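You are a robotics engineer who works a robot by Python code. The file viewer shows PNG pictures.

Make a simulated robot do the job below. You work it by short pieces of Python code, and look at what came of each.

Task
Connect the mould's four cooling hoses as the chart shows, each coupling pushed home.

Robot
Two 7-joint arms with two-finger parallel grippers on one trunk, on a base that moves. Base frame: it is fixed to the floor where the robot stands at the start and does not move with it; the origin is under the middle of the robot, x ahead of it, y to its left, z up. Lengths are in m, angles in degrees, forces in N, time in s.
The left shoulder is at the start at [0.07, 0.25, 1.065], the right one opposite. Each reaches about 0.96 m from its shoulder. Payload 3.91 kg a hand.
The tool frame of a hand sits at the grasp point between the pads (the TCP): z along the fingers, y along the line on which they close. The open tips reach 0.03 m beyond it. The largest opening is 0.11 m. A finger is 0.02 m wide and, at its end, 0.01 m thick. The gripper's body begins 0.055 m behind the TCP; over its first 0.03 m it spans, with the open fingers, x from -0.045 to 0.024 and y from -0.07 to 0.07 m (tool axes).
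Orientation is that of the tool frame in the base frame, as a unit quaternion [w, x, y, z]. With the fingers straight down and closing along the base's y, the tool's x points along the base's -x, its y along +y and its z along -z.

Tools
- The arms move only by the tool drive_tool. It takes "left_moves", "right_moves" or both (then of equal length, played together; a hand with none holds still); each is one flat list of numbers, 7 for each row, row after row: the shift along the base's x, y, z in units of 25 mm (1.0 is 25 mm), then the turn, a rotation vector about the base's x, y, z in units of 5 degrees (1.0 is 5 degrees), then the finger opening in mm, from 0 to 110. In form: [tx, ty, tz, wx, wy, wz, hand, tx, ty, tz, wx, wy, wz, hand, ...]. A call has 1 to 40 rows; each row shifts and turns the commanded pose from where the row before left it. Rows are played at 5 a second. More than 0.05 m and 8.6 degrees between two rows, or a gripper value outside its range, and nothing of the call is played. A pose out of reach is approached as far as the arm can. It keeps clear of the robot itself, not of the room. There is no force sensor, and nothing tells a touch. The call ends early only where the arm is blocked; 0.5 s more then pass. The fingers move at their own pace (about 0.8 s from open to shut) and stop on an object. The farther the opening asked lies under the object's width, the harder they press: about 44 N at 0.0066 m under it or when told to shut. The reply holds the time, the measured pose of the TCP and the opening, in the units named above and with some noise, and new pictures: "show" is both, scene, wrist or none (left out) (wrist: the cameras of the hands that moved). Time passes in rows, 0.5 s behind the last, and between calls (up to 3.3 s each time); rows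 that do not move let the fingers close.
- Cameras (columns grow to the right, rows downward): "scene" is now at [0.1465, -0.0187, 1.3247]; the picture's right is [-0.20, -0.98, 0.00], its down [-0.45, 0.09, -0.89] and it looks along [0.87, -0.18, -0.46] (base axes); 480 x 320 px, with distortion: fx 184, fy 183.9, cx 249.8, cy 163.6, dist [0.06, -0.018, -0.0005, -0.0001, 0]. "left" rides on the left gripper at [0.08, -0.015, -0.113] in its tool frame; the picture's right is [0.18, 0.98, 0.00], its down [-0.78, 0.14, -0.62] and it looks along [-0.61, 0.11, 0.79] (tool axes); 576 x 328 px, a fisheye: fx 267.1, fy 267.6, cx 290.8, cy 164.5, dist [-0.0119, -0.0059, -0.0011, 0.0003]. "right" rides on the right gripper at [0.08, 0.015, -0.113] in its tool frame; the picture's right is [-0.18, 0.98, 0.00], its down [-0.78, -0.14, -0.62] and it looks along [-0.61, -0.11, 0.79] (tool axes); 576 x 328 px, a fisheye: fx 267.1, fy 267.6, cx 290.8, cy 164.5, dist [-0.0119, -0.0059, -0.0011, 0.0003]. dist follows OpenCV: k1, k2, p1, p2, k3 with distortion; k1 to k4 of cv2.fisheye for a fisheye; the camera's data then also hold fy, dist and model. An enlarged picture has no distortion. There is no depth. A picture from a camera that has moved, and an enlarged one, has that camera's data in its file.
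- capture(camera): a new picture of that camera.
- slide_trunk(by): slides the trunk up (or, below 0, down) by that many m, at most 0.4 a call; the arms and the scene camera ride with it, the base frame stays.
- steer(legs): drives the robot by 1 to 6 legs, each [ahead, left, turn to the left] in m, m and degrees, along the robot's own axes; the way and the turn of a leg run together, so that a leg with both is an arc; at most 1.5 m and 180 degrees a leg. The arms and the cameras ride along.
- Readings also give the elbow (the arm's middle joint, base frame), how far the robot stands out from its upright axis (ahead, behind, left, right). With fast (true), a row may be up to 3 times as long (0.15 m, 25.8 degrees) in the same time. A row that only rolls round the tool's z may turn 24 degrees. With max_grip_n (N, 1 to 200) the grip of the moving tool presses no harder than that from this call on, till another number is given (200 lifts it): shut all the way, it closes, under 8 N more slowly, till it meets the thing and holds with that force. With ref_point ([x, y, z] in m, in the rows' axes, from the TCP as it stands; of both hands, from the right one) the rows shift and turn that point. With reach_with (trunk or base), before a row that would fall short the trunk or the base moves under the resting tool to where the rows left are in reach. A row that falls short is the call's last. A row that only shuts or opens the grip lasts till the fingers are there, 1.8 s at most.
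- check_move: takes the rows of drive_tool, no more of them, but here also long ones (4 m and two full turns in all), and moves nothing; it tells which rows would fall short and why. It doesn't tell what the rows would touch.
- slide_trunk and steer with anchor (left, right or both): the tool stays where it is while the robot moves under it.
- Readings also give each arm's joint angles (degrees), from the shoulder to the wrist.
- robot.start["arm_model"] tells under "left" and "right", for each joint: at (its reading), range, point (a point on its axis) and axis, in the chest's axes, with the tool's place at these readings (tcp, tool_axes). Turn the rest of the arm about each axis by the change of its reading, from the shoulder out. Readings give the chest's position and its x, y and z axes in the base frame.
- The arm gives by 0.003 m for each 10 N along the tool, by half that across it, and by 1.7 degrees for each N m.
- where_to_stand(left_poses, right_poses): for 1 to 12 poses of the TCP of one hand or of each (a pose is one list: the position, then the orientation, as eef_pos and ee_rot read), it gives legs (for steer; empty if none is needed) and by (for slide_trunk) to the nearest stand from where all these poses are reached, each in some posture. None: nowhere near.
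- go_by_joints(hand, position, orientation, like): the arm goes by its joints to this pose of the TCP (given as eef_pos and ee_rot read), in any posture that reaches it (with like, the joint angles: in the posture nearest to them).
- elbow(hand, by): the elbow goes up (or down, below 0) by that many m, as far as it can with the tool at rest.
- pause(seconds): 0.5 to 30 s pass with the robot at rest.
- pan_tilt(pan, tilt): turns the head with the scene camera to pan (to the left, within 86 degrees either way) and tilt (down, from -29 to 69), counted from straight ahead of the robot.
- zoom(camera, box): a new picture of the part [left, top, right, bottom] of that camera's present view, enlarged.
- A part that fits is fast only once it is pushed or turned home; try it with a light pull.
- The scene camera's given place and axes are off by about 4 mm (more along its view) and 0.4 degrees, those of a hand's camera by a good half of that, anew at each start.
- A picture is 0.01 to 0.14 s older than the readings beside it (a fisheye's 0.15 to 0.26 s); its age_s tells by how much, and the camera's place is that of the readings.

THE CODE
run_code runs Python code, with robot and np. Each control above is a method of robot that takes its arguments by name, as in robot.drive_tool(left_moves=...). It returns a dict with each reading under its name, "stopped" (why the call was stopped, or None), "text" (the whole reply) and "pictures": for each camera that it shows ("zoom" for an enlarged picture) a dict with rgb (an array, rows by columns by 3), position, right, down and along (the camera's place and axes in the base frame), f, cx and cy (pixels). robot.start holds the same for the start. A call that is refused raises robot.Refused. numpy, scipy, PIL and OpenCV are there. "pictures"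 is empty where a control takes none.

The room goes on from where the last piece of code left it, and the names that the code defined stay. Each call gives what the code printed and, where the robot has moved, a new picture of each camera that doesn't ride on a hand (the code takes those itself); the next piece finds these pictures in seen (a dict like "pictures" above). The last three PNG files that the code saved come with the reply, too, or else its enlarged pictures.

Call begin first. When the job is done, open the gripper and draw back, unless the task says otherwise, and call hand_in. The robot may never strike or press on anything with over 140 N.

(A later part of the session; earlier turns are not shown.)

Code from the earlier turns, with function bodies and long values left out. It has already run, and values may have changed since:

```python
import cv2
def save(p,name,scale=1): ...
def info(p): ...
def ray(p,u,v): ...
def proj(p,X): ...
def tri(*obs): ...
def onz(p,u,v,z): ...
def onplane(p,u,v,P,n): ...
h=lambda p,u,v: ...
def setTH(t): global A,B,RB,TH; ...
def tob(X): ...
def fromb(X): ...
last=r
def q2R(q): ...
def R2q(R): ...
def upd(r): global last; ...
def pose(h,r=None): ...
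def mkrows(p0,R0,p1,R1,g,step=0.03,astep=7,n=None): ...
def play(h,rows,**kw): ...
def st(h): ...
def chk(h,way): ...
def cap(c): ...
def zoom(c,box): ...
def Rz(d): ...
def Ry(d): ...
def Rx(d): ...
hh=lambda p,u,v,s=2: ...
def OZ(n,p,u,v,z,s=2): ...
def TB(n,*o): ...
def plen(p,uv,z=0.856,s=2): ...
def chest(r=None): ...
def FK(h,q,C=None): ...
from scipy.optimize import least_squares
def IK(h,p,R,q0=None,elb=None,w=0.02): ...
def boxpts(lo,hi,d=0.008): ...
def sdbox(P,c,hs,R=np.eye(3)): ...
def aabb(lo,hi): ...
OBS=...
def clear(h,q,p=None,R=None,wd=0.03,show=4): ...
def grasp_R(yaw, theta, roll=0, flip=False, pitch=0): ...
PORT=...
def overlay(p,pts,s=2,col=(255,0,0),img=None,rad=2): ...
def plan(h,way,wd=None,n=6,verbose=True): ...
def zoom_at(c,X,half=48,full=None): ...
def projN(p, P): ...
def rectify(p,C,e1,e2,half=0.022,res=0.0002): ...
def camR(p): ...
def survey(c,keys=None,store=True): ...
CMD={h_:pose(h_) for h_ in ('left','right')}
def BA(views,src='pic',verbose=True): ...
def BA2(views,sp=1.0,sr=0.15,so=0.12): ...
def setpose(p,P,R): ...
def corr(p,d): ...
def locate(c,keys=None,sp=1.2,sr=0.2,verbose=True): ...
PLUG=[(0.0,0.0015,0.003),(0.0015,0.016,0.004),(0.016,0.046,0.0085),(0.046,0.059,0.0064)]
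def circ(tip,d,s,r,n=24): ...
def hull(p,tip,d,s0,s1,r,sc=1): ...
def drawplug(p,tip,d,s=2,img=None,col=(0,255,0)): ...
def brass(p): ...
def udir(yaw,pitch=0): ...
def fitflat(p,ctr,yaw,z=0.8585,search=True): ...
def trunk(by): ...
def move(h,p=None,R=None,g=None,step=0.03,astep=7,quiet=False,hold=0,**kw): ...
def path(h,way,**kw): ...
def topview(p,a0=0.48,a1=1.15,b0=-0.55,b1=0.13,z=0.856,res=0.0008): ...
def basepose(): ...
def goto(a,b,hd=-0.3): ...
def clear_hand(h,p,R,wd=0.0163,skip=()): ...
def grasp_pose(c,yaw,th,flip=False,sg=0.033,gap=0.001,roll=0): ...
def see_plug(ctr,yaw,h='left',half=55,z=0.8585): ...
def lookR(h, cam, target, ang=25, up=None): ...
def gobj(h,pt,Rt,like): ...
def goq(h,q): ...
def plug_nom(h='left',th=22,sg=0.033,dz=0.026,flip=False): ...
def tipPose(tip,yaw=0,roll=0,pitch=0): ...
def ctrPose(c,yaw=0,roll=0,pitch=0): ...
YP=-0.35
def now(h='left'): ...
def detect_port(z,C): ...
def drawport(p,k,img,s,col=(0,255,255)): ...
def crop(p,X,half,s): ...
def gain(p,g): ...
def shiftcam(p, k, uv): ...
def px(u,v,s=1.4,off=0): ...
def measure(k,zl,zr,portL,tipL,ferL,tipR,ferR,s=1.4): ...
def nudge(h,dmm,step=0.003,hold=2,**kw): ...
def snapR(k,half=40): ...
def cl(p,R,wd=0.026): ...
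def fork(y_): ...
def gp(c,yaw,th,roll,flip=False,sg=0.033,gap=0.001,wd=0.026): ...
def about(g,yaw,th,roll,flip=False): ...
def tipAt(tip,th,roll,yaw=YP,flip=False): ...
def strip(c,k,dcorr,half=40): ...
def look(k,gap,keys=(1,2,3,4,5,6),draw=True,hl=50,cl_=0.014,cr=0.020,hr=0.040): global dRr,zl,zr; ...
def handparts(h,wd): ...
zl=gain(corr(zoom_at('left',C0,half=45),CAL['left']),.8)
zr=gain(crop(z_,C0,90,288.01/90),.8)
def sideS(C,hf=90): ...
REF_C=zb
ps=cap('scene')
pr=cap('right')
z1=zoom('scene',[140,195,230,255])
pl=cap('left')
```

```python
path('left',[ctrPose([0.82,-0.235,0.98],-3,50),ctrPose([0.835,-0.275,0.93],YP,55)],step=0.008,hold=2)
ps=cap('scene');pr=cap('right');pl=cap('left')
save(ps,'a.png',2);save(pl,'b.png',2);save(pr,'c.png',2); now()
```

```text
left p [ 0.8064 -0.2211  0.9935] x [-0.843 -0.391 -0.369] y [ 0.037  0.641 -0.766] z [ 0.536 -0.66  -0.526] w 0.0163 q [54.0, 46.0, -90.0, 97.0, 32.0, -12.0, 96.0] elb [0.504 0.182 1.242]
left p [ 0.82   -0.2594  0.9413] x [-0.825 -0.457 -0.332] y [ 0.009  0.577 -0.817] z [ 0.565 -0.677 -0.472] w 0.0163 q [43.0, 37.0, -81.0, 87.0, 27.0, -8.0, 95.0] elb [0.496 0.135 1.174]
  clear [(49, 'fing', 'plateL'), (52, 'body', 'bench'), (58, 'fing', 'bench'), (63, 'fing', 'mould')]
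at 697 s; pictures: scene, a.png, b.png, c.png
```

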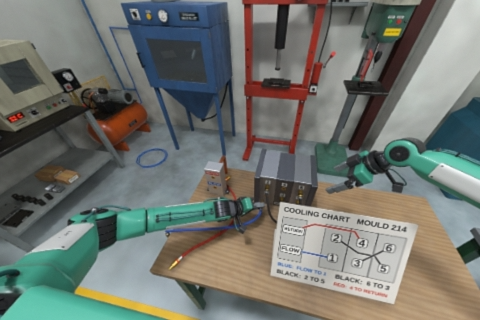

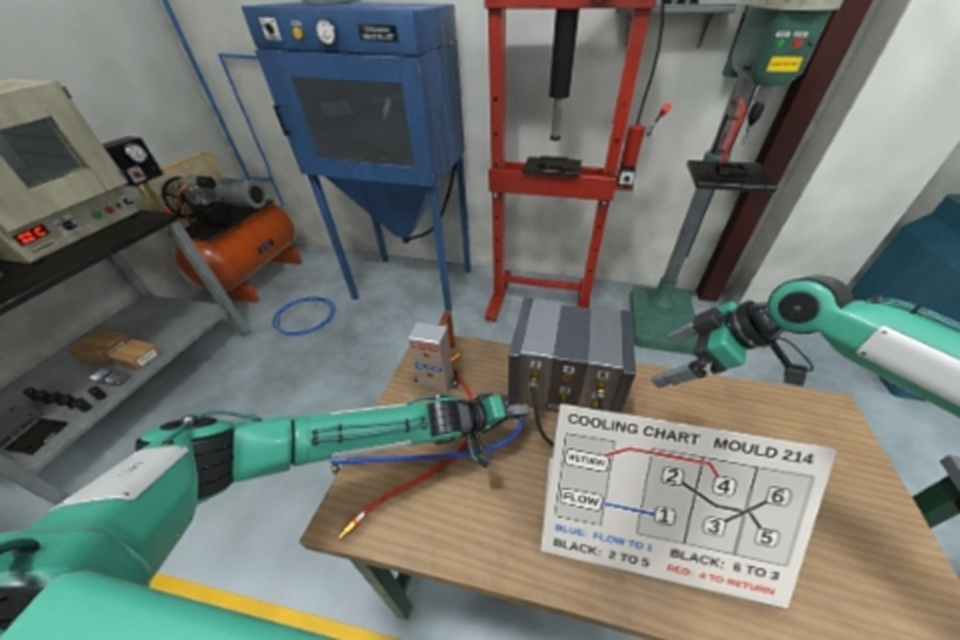

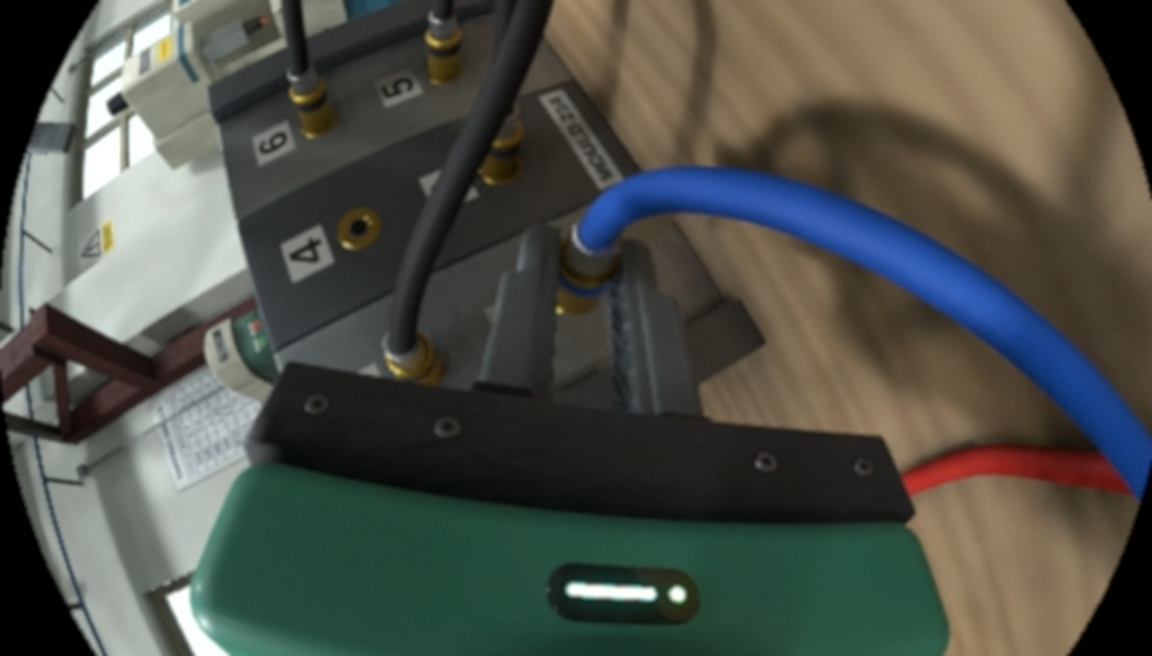

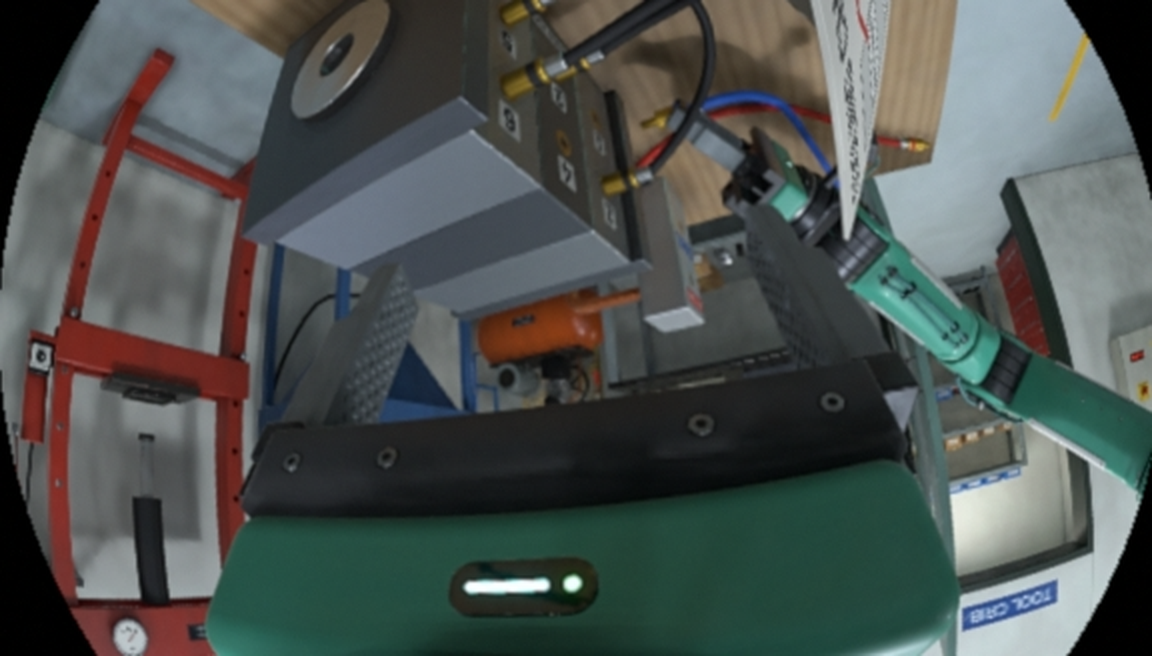

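```python
z1=zoom('scene',[145,215,205,255]); save(z1,'a.png',2)
z2=zoom('left',[220,70,360,210]); save(np.hstack([z2['rgb'],REF_C['rgb'] if isinstance(REF_C,dict) else REF_C]),'b.png')
dRr,v,imR=locate('right',keys=[1,4],sp=2)
z3=corr(zoom_at('right',[0.86,-0.28,0.925],half=40),dRr)
p,R=pose('left'); T=np.array([0.835,-0.275,0.93])+udir(YP)*0.034
save(drawport(z3,1,drawplug(gain(z3,.7),T,udir(YP),s=2),2),'c.png')
```

```text
locate right [1, 4] [-0.59 -1.62 -0.34 -0.05 -0.01  0.06] res 0.06
at 697 s; pictures: a.png, b.png, c.png
```

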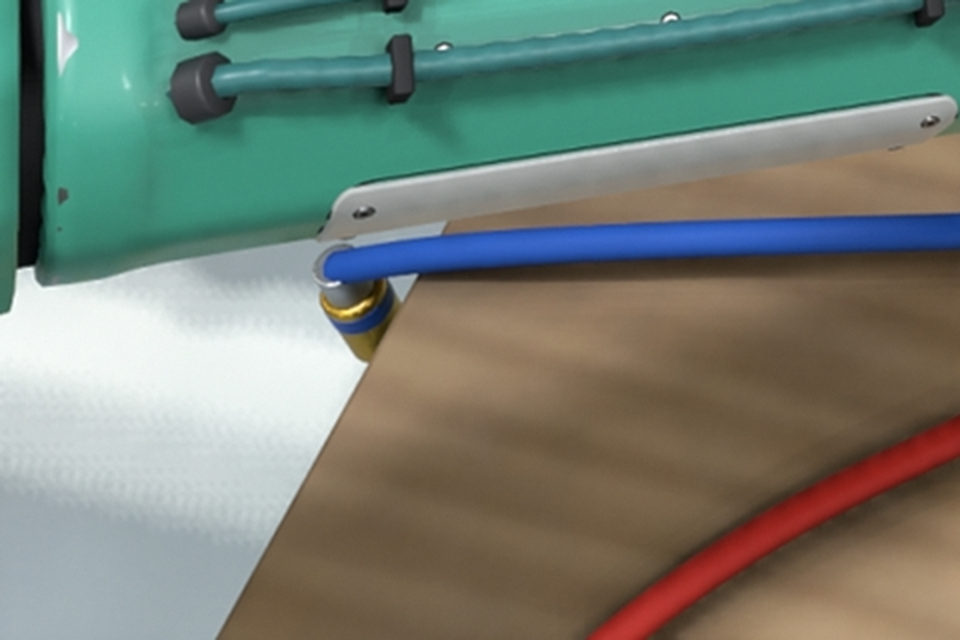

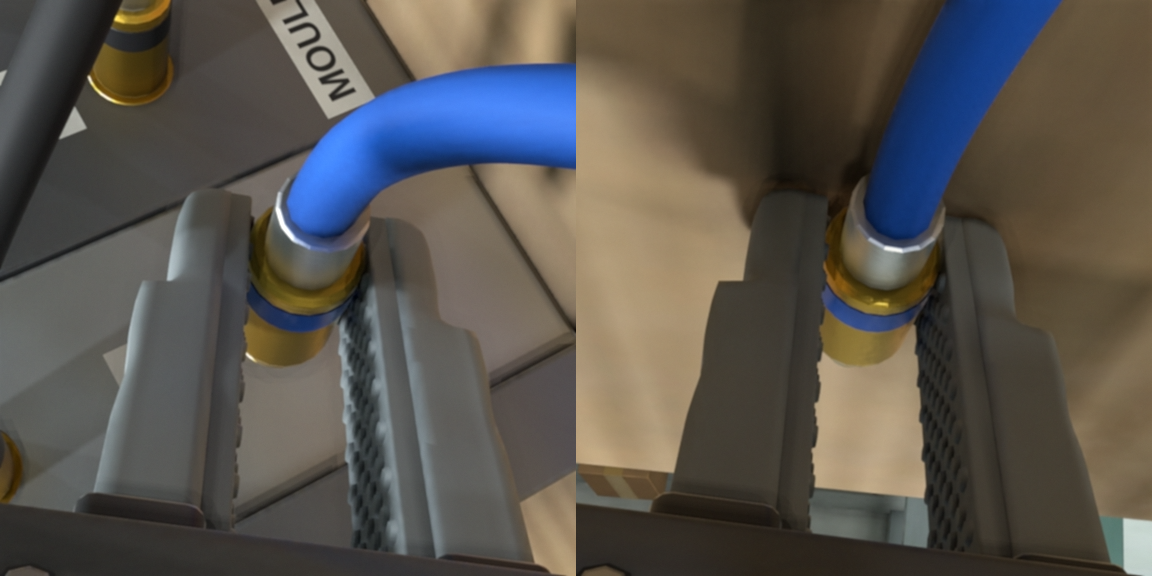

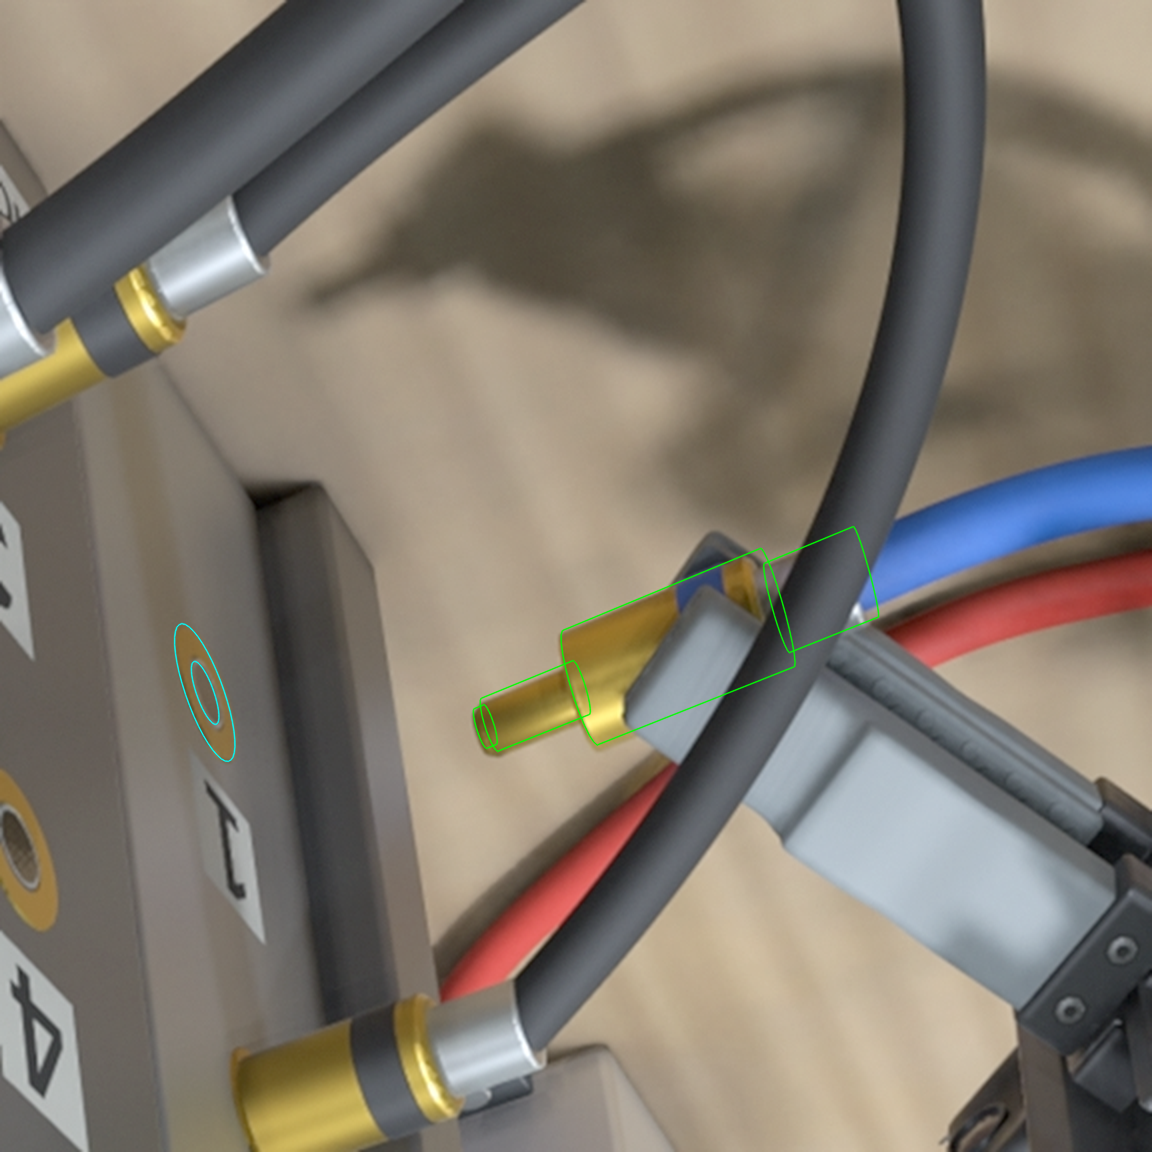

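```python
path('left',[tipPose(PORT[1]-udir(YP)*0.012,YP,55)],step=0.005,hold=2); now()
z1=zoom('scene',[145,215,205,255]); save(z1,'a.png',1.5)
look(1,12,keys=(1,4))
```

```text
left p [ 0.8472 -0.2727  0.9252] x [-0.824 -0.459 -0.333] y [ 0.01   0.576 -0.817] z [ 0.567 -0.676 -0.47 ] w 0.0163 q [47.0, 33.0, -85.0, 80.0, 29.0, -5.0, 95.0] elb [0.518 0.114 1.18 ]
  clear [(32, 'fing', 'plateL'), (35, 'fing', 'mould'), (35, 'body', 'bench'), (38, 'body', 'plateL')]
locate right [1, 4] [-0.08 -1.33 -0.08 -0.   -0.05 -0.  ] res 0.03
at 700 s; pictures: scene, a.png, b.png
```

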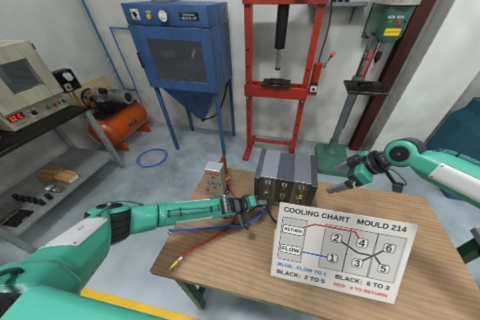

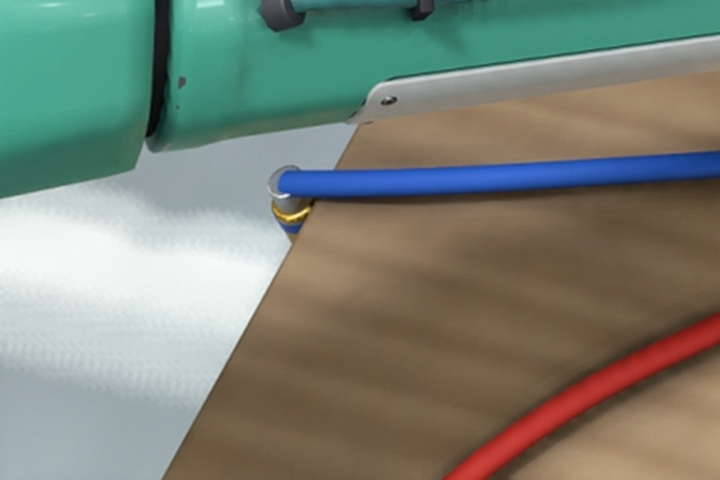

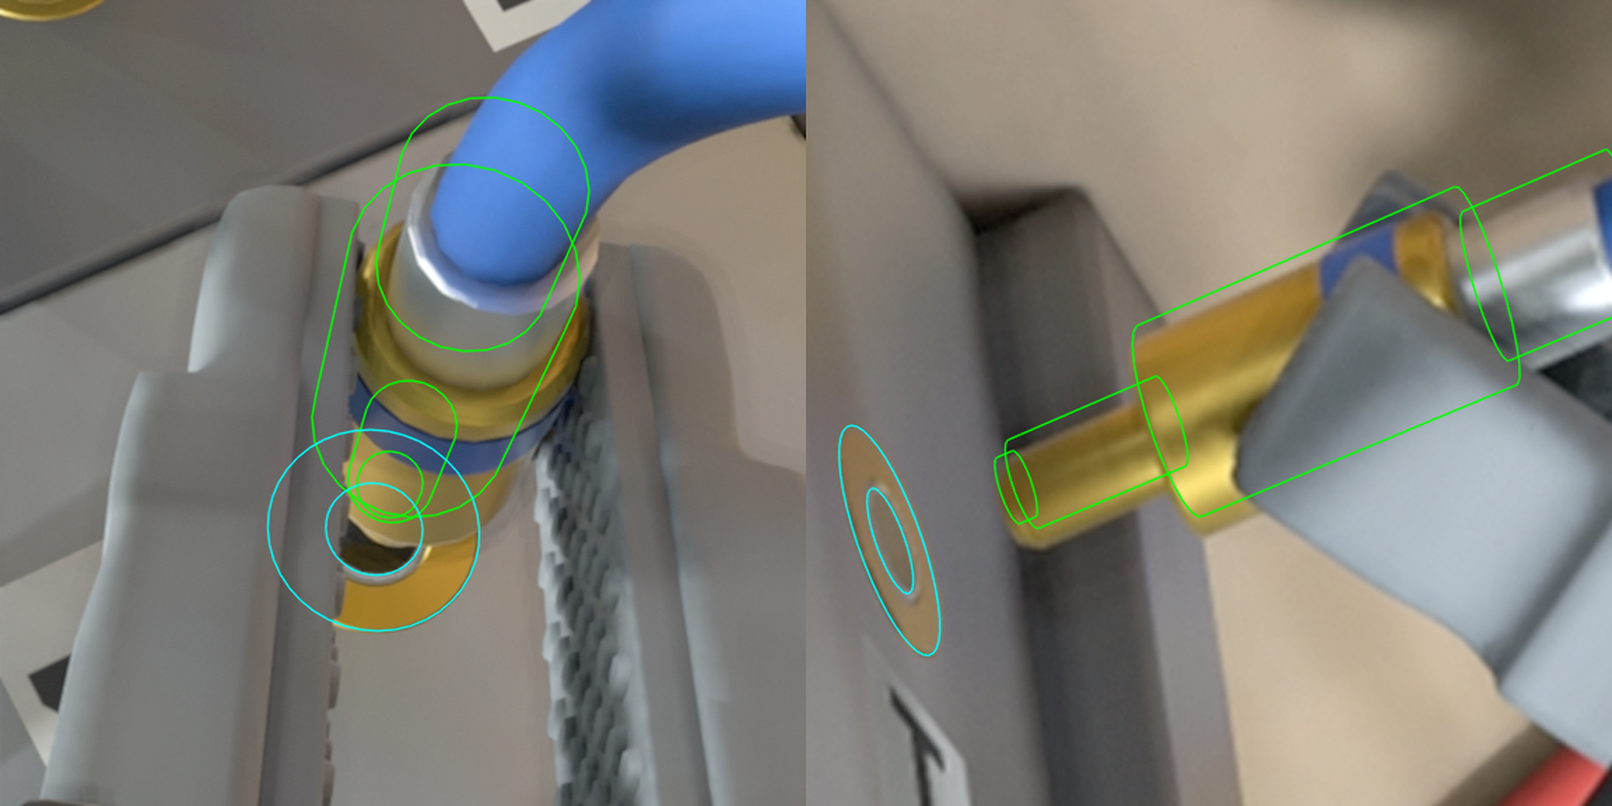

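```python
print(PLUG)
look(1,12,keys=(1,4),draw=False,hr=0.044,cr=0.022)
```

```text
[(0.0, 0.0015, 0.003), (0.0015, 0.016, 0.004), (0.016, 0.046, 0.0085), (0.046, 0.059, 0.0064)]
locate right [1, 4] [-0.08 -1.31 -0.08 -0.   -0.05 -0.  ] res 0.03
at 700 s; pictures: b.png
```

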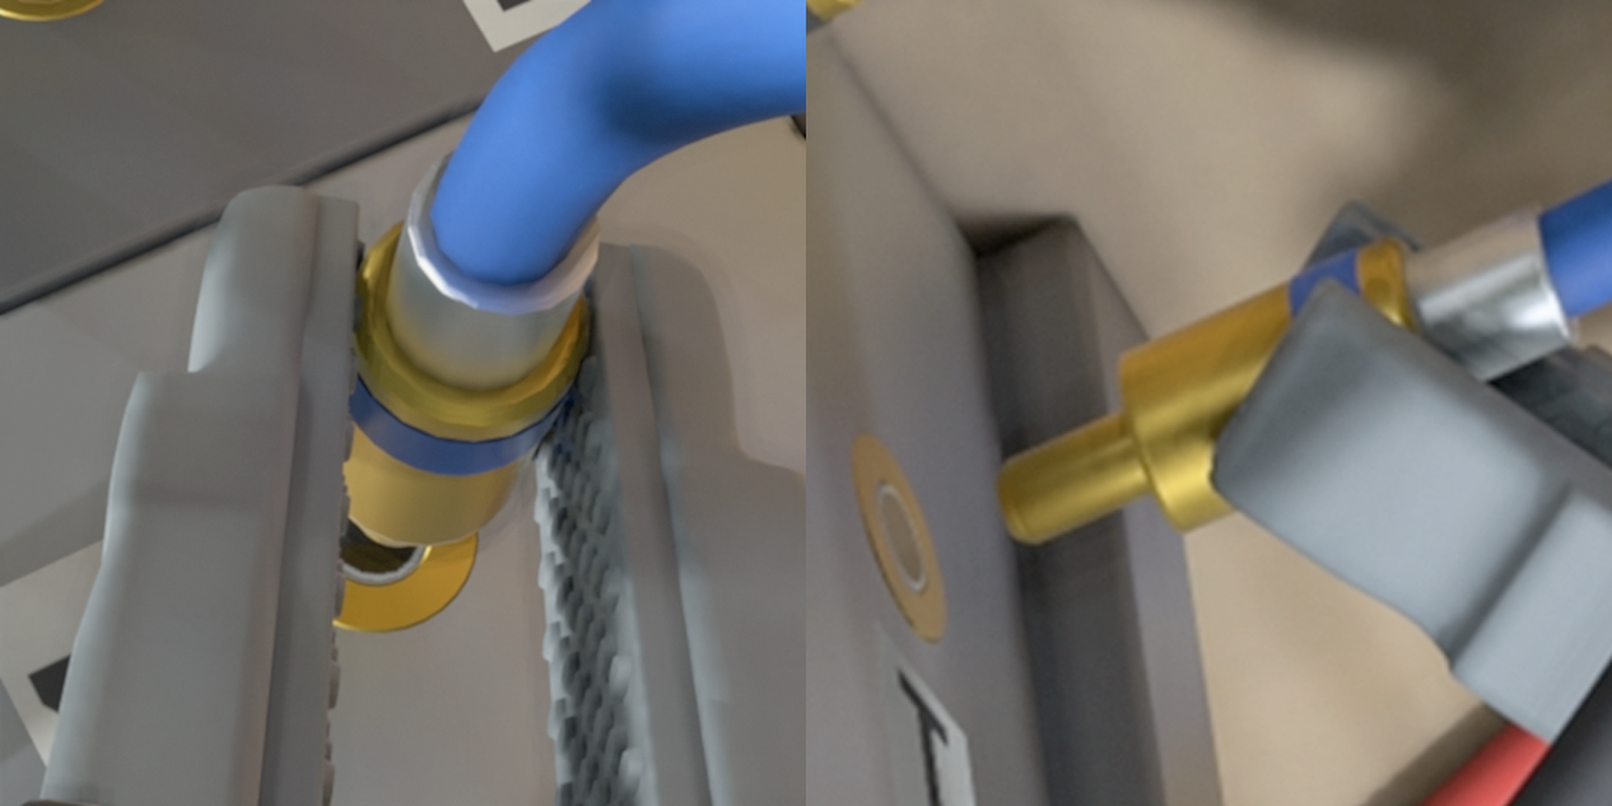

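```python
def sdist(p,tip,d,part,uv):
    s0,s1,r=part if not isinstance(part,int) else PLUG[part]
    P=projN(p,np.vstack([circ(tip,d,s0,r,72),circ(tip,d,s1,r,72)])).astype(np.float32)
    H=cv2.convexHull(P); return cv2.pointPolygonTest(H,(float(uv[0]),float(uv[1])),True)
def fitsil(k,gap,L,Rr,s=1.4,zl_=None,zr_=None,prior=20):
    A=zl_ or zl; B=zr_ or zr; W=A['rgb'].shape[1]
    obs=[(A,pt,px(*u,s)) for pt,us in L.items() for u in us]+[(B,pt,px(*u,s,W)) for pt,us in Rr.items() for u in us]
    def f(x):
        t=PORT[k]+x[:3]/1000; d=udir(x[3],x[4])
        return np.array([sdist(p,t,d,pt,uv) for p,pt,uv in obs]+[(x[3]-YP)/prior,x[4]/prior])
    r=least_squares(f,[-gap,0.01,0.01,YP,0.01],diff_step=None,x_scale=1,jac=lambda x:np.array([(f(x+e*.05)-f(x-e*.05))/.1 for e in np.eye(5)]).T,loss='soft_l1',f_scale=2)
    x=r.x; print('tip-port mm',x[:3].round(2),'yaw',x[3].round(2),'pitch',x[4].round(2),'res',r.fun.round(1).tolist())
    t=PORT[k]+x[:3]/1000; d=udir(x[3],x[4])
    save(np.hstack([drawport(A,k,drawplug(A,t,d,s=1),1),drawport(B,k,drawplug(B,t,d,s=1),1)]),'b.png',s)
    return t,d
t,d=fitsil(1,12,{2:[(352,521),(385,541),(415,547),(450,541),(485,523),(515,482),(536,445),(358,290),(370,250)],3:[(392,290),(400,345),(575,310),(598,240),(415,195),(445,158)]},
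 {1:[(1030,450),(1110,415),(1060,533),(1140,497)],0:[(998,490),(1005,520)],2:[(1130,352),(1280,284),(1380,240),(1200,526),(1230,514),(1120,370)],3:[(1420,250),(1520,208),(1500,378),(1560,349)]})
```

```text
tip-port mm [-10.94   2.32   0.08] yaw -0.34 pitch 0.17 res [-3.9, -3.7, -2.8, -0.3, 0.5, 0.5, -0.6, -0.7, -1.2, 1.4, -4.0, -2.4, 2.9, -0.2, 4.9, -1.9, -2.1, -0.5, 0.9, 2.7, 1.6, -3.0, -4.5, -4.6, -0.8, -1.1, 1.1, -3.3, -2.3, -2.5, -0.0, 0.0, 0.0]
at 700 s; pictures: b.png
```

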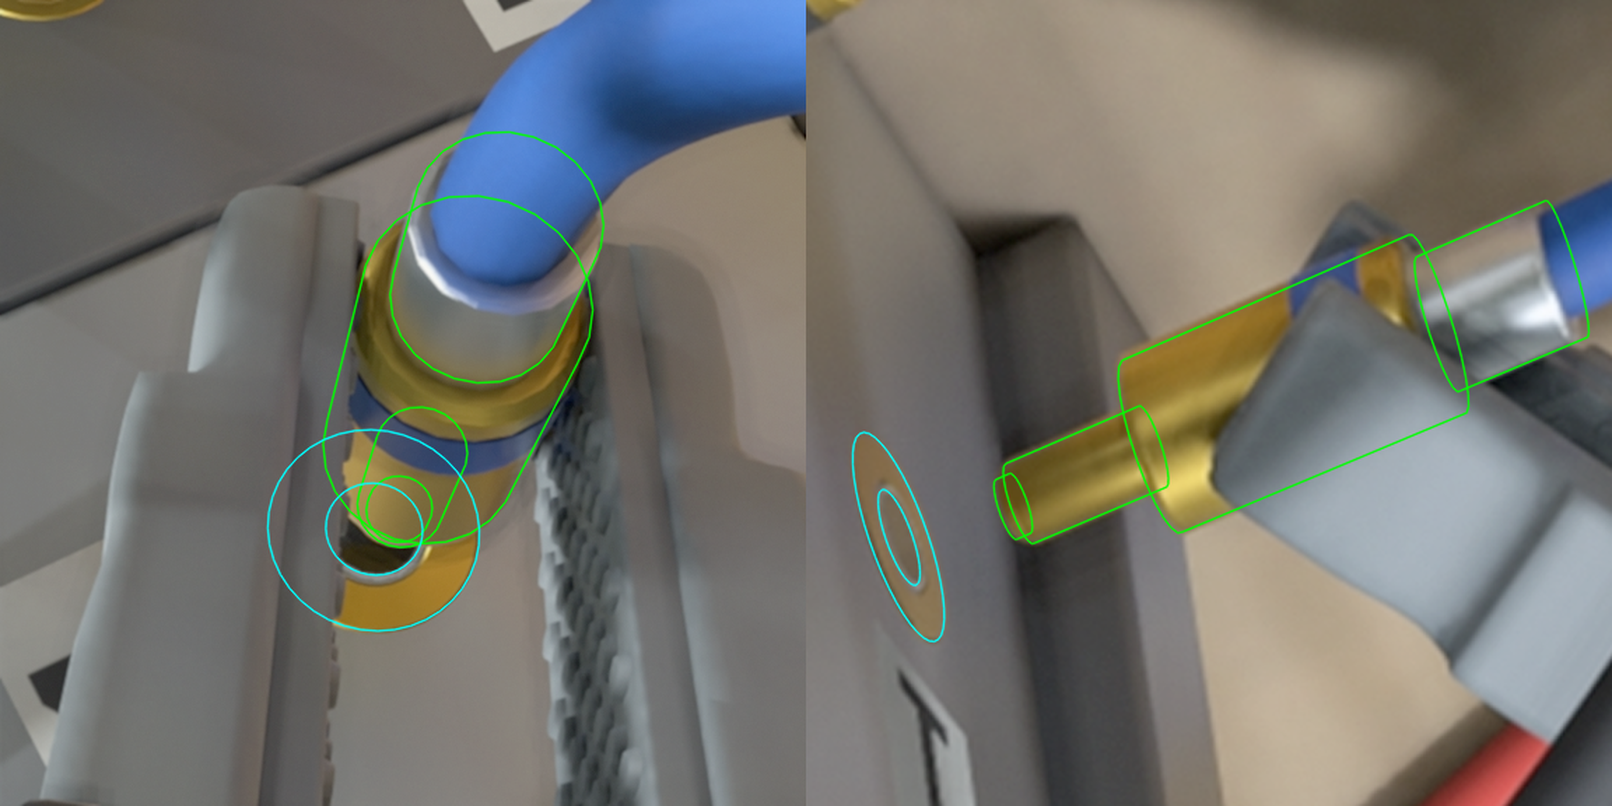

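```python
nudge('left',[7.9,-2.3,-0.1])
z1=zoom('scene',[145,215,205,255]); save(z1,'a.png',1.5)
look(1,3,keys=(1,4),hr=0.044,cr=0.022)
```

```text
left p [ 0.8551 -0.2749  0.9263] x [-0.824 -0.459 -0.333] y [ 0.01   0.576 -0.817] z [ 0.567 -0.676 -0.47 ] w 0.0163 q [48.0, 32.0, -86.0, 78.0, 30.0, -4.0, 96.0] elb [0.527 0.105 1.181]
locate right [4] [-0.41 -0.89 -0.34  0.07 -0.03 -0.01] res 0.01
at 701 s; pictures: scene, a.png, b.png
```

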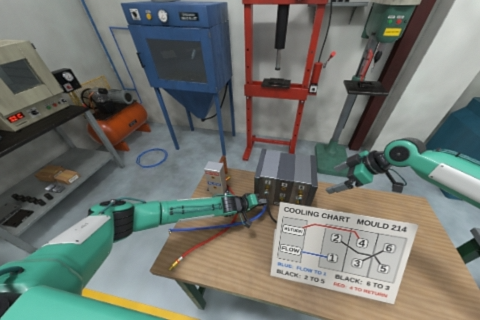

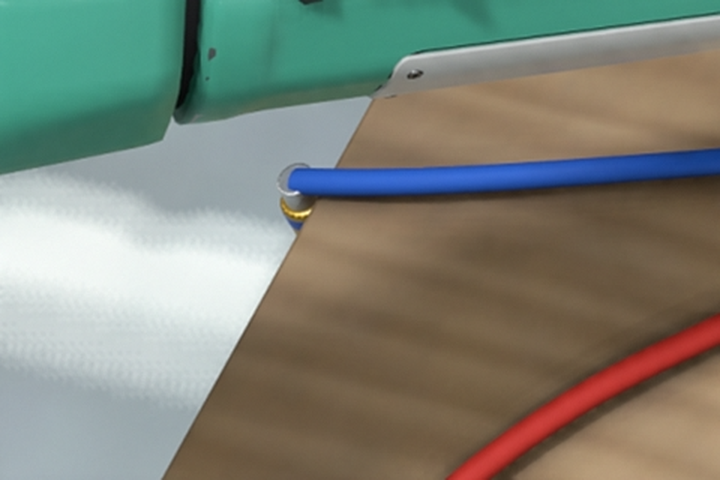

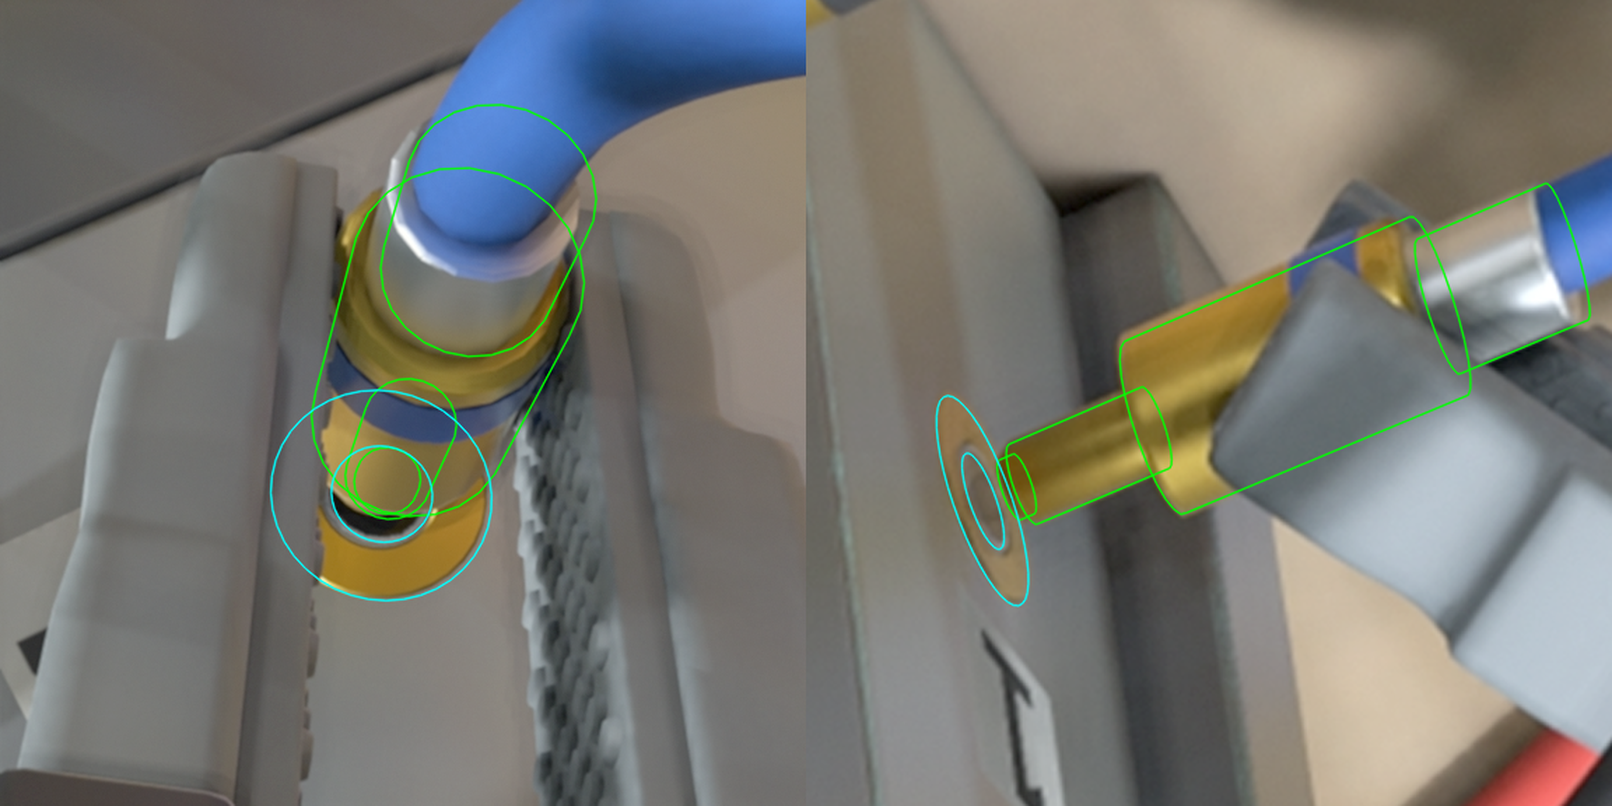

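```python
nudge('left',[0,0.25,-0.35],hold=1,quiet=True)
d=udir(YP)
nudge('left',d*11,step=0.002); i1=snapR(1)
z1=zoom('scene',[145,215,205,255]); save(z1,'a.png',1.5)
save(i1,'b.png',1.5); now()
```

```text
left p [ 0.8626 -0.2745  0.9262] x [-0.824 -0.459 -0.333] y [ 0.01   0.576 -0.817] z [ 0.567 -0.676 -0.47 ] w 0.0163 q [50.0, 31.0, -88.0, 76.0, 32.0, -3.0, 96.0] elb [0.535 0.101 1.187]
  clear [(19, 'fing', 'plateL'), (20, 'fing', 'mould'), (23, 'body', 'plateL'), (36, 'body', 'bench')]
at 703 s; pictures: scene, a.png, b.png
```

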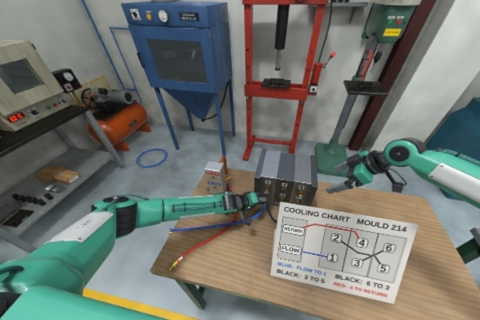

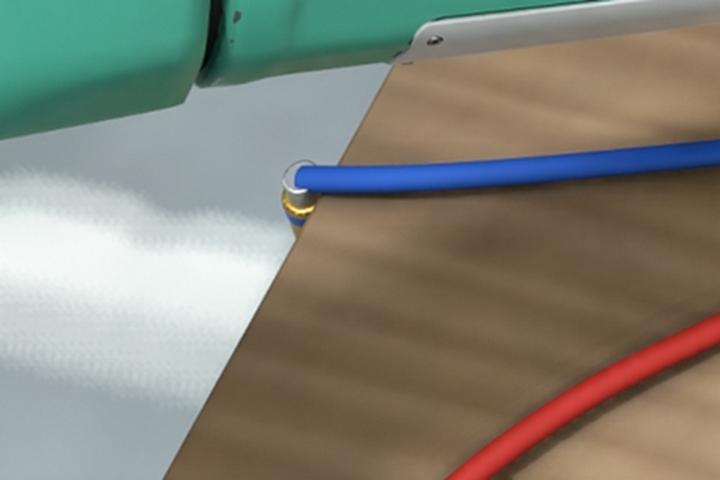

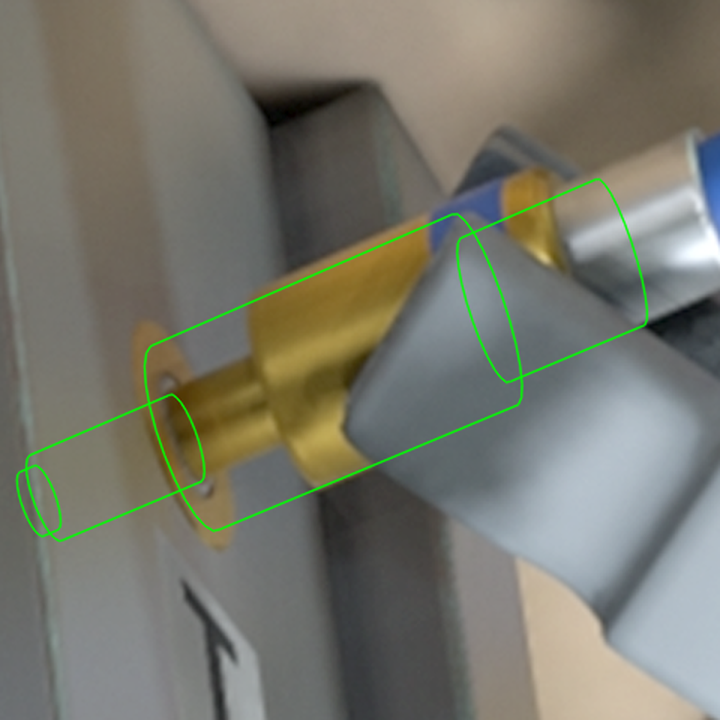

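```python
nudge('left',d*14,step=0.002); i1=snapR(1); now()
nudge('left',d*2.5,step=0.002); i2=snapR(1); now()
z1=zoom('scene',[145,215,205,255]); save(z1,'a.png',1.5)
save(np.hstack([i1,i2]),'b.png',1.5)
```

```text
left p [ 0.875  -0.2744  0.9269] x [-0.829 -0.452 -0.329] y [ 0.01   0.577 -0.817] z [ 0.559 -0.68  -0.474] w 0.0163 q [53.0, 30.0, -92.0, 74.0, 33.0, -0.0, 97.0] elb [0.549 0.094 1.198]
  clear [(8, 'fing', 'mould'), (9, 'fing', 'plateL'), (10, 'body', 'plateL'), (26, 'body', 'mould')]
left p [ 0.8751 -0.2745  0.927 ] x [-0.83  -0.453 -0.326] y [ 0.007  0.576 -0.818] z [ 0.558 -0.681 -0.474] w 0.0163 q [53.0, 30.0, -92.0, 73.0, 34.0, -0.0, 97.0] elb [0.55  0.092 1.2  ]
  clear [(8, 'fing', 'mould'), (9, 'fing', 'plateL'), (9, 'body', 'plateL'), (26, 'body', 'mould')]
at 706 s; pictures: scene, a.png, b.png
```

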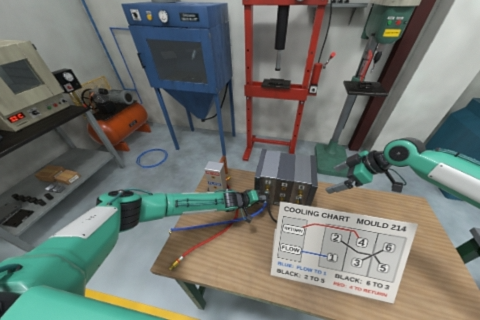

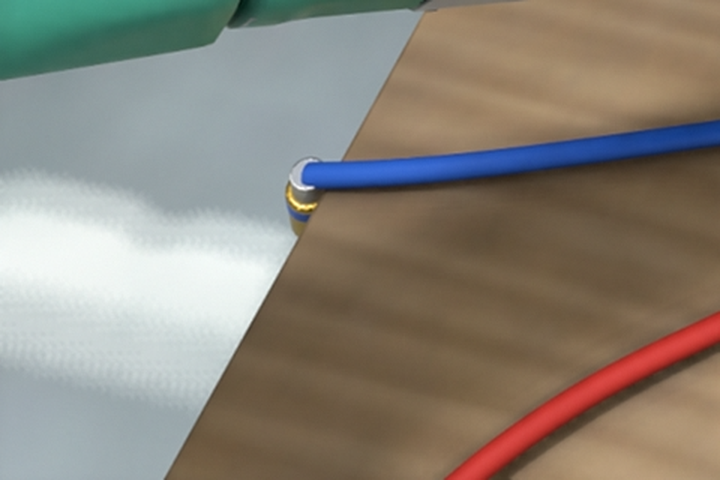

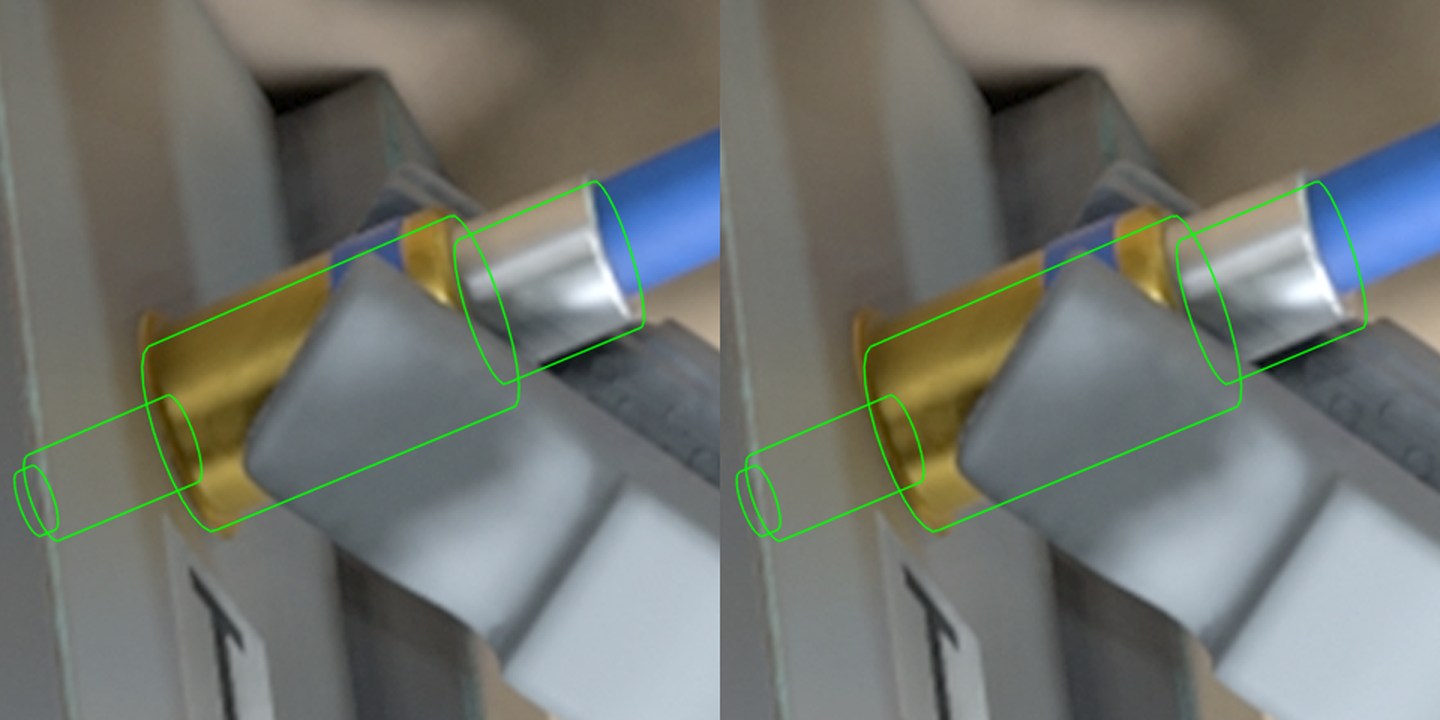

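```python
nudge('left',-d*11.5,step=0.003); i1=snapR(1)
nudge('left',d*3.5,step=0.003,quiet=True)
move('left',g=27,hold=3,quiet=True)
p,R=CMD['left']; move('left',p-R[:,2]*0.045,R,step=0.008,hold=1); now()
dRr,_,_=locate('right',keys=[4],sp=2)
save(np.vstack([strip('right',k,dRr) for k in (1,2)]),'b.png',1.4); save(i1,'a.png')
```

```text
left p [ 0.8748 -0.2748  0.9268] x [-0.824 -0.458 -0.334] y [ 0.01   0.578 -0.816] z [ 0.567 -0.675 -0.472] w 0.0163 q [51.0, 31.0, -90.0, 75.0, 32.0, -2.0, 96.0] elb [0.542 0.097 1.192]
left p [ 0.8497 -0.2438  0.9476] x [-0.825 -0.458 -0.331] y [ 0.006  0.578 -0.816] z [ 0.565 -0.675 -0.474] w 0.0274 q [50.0, 37.0, -88.0, 83.0, 32.0, -4.0, 96.0] elb [0.521 0.138 1.203]
  clear [(17, 'fing', 'plateL'), (33, 'fing', 'mould'), (36, 'body', 'plateL'), (57, 'body', 'mould')]
locate right [4] [-0.66  0.08  0.   -0.01 -0.04 -0.02] res 0.0
at 711 s; pictures: scene, b.png, a.png
```

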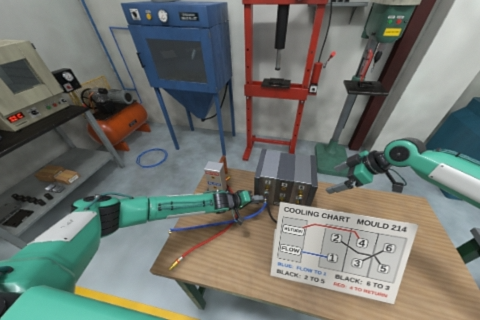

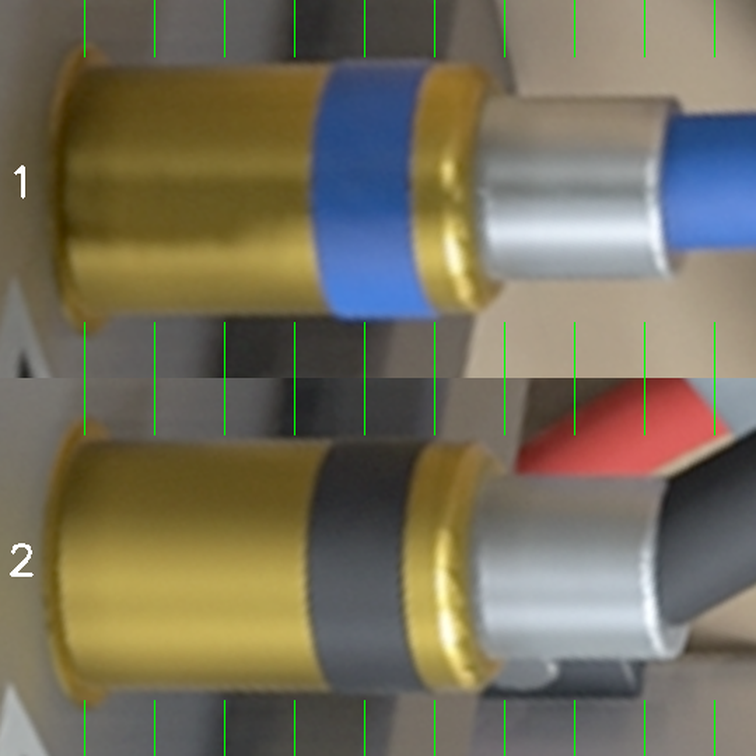

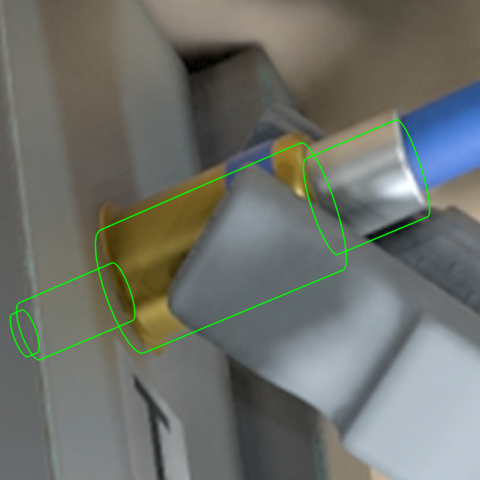

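```python
H0=np.array([0.665,0.119,0.828])
def hangR(th,roll,flip=False): return grasp_R(90,th,roll,flip,pitch=-90)
for flip in (False,True):
  for th in (35,15):
    for roll in (0,15,30):
        R=hangR(th,roll,flip); p=H0-R[:,2]*0.024
        q,e=IK('left',p,R); print(flip,th,roll,R[:,2].round(2),R[:,0].round(2),round(e,1),q.round().tolist())
```

```text
False 35 0 [-0.   -0.82 -0.57] [-0.   -0.57  0.82] 0.0 [22.0, 50.0, -45.0, 47.0, 125.0, -80.0, 54.0]
False 35 15 [ 0.21 -0.79 -0.57] [ 0.15 -0.55  0.82] 0.0 [11.0, 53.0, -37.0, 57.0, 130.0, -66.0, 62.0]
False 35 30 [ 0.41 -0.71 -0.57] [ 0.29 -0.5   0.82] 43.0 [67.0, 59.0, -147.0, 77.0, 66.0, 43.0, 172.0]
False 15 0 [-0.   -0.97 -0.26] [-0.   -0.26  0.97] 85.9 [55.0, 47.0, -147.0, 46.0, 43.0, 82.0, 172.0]
False 15 15 [ 0.25 -0.93 -0.26] [ 0.07 -0.25  0.97] 72.8 [56.0, 51.0, -147.0, 56.0, 57.0, 74.0, 172.0]
False 15 30 [ 0.48 -0.84 -0.26] [ 0.13 -0.22  0.97] 54.9 [56.0, 53.0, -147.0, 64.0, 69.0, 70.0, 172.0]
True 35 0 [-0.   -0.82 -0.57] [ 0.    0.57 -0.82] 0.0 [49.0, 54.0, -108.0, 47.0, -10.0, 70.0, 38.0]
True 35 15 [ 0.21 -0.79 -0.57] [-0.15  0.55 -0.82] 0.0 [43.0, 60.0, -101.0, 57.0, -4.0, 57.0, 42.0]
True 35 30 [ 0.41 -0.71 -0.57] [-0.29  0.5  -0.82] 0.0 [36.0, 65.0, -94.0, 67.0, 4.0, 43.0, 41.0]
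True 15 0 [-0.   -0.97 -0.26] [-0.    0.26 -0.97] 8.3 [38.0, 35.0, -101.0, 6.0, 1.0, 105.0, 33.0]
True 15 15 [ 0.25 -0.93 -0.26] [-0.07  0.25 -0.97] 0.0 [35.0, 48.0, -95.0, 31.0, 8.0, 86.0, 34.0]
True 15 30 [ 0.48 -0.84 -0.26] [-0.13  0.22 -0.97] 0.0 [27.0, 55.0, -86.0, 48.0, 16.0, 70.0, 32.0]
at 711 s; pictures: none, as the robot has not moved
```

```python
way=[ctrPose([0.82,-0.21,1.0],-3,50),ctrPose([0.81,-0.19,1.06],-5,35),ctrPose([0.79,-0.10,1.15],-10,18)]
print(plan('left',way))
path('left',way,step=0.02,quiet=True); st('left')
print({k:v for k,v in last.items() if k not in('pictures','text')})
print({k:(v[0].round(3),np.round(v[1],3)) for k,v in OBS.items()})
```

```text
plan [ 0.807 -0.194  1.013] err 0.0 q [58.0, 49.0, -94.0, 99.0, 35.0, -10.0, 95.0] min (24, 'fing', 'plateL')
 plan [ 0.797 -0.178  1.076] err 0.0 q [73.0, 52.0, -102.0, 109.0, 42.0, -26.0, 89.0] min (63, 'fing', 'plateL')
 plan [ 0.777 -0.092  1.169] err 0.0 q [93.0, 63.0, -109.0, 119.0, 61.0, -40.0, 64.0] min (84, 'fing', 'plateL')
(24, 'fing', 'plateL')
left p [ 0.7789 -0.0919  1.1682] x [-0.841 -0.031 -0.54 ] y [ 0.166  0.936 -0.311] z [ 0.515 -0.351 -0.782] w 0.0274 q [99.0, 62.0, -118.0, 119.0, 61.0, -37.0, 67.0] elb [0.467 0.255 1.446]
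{'stopped': None, 'clock': 716.1, 'left_eef_pos': [0.7348, 0.2743, 1.1682], 'left_ee_rot': [0.313, -0.187, 0.925, -0.105], 'left_gripper_width': 0.0274, 'left_joint angles': [99.4, 62.0, -117.9, 118.9, 60.7, -36.7, 67.1], 'left_elbow': [0.2986, 0.4398, 1.4465], 'right_eef_pos': [0.984, -0.0963, 1.1871], 'right_ee_rot': [-0.2, 0.722, -0.621, -0.231], 'right_gripper_width': 0.1099, 'right_joint angles': [73.7, 51.9, -79.1, 99.0, 96.6, -57.6, -30.2], 'right_elbow': [0.8673, -0.5567, 1.3486], "left joints allow a turn about the tool's z of": [250.0, -110.0], 'trunk travel left (down, up)': [-0.848, 0.092], 'robot x, y, heading': [0.3264, -0.2158, 27.0], 'stands out': [0.704, 0.29, 0.676, 0.631], 'chest position': [0.3344, -0.2096, 1.4186], 'chest axes': [[0.8897, 0.4564, -0.0037], [-0.4564, 0.8898, -0.0001], [0.0033, 0.0018, 1.0]], 'head pan, tilt': [12.0, 42.1]}
{'chart': (array([ 0.667, -0.561,  0.983]), array([0.004, 0.212, 0.153])), 'guss': (array([ 0.7 , -0.56,  0.9 ]), array([0.045, 0.13 , 0.12 ])), 'mould': (array([ 1.014, -0.362,  0.956]), array([0.106, 0.112, 0.106])), 'plateL': (array([ 1.011, -0.234,  0.956]), array([0.119, 0.016, 0.106])), 'plateR': (array([ 1.011, -0.488,  0.956]), array([0.118, 0.013, 0.106])), 'manif': (array([ 0.938, -0.017,  0.95 ]), array([0.032, 0.042, 0.1  ])), 'bench': (array([ 0.82 , -0.488,  0.825]), array([0.315, 0.602, 0.025]))}
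at 716 s; pictures: scene
```

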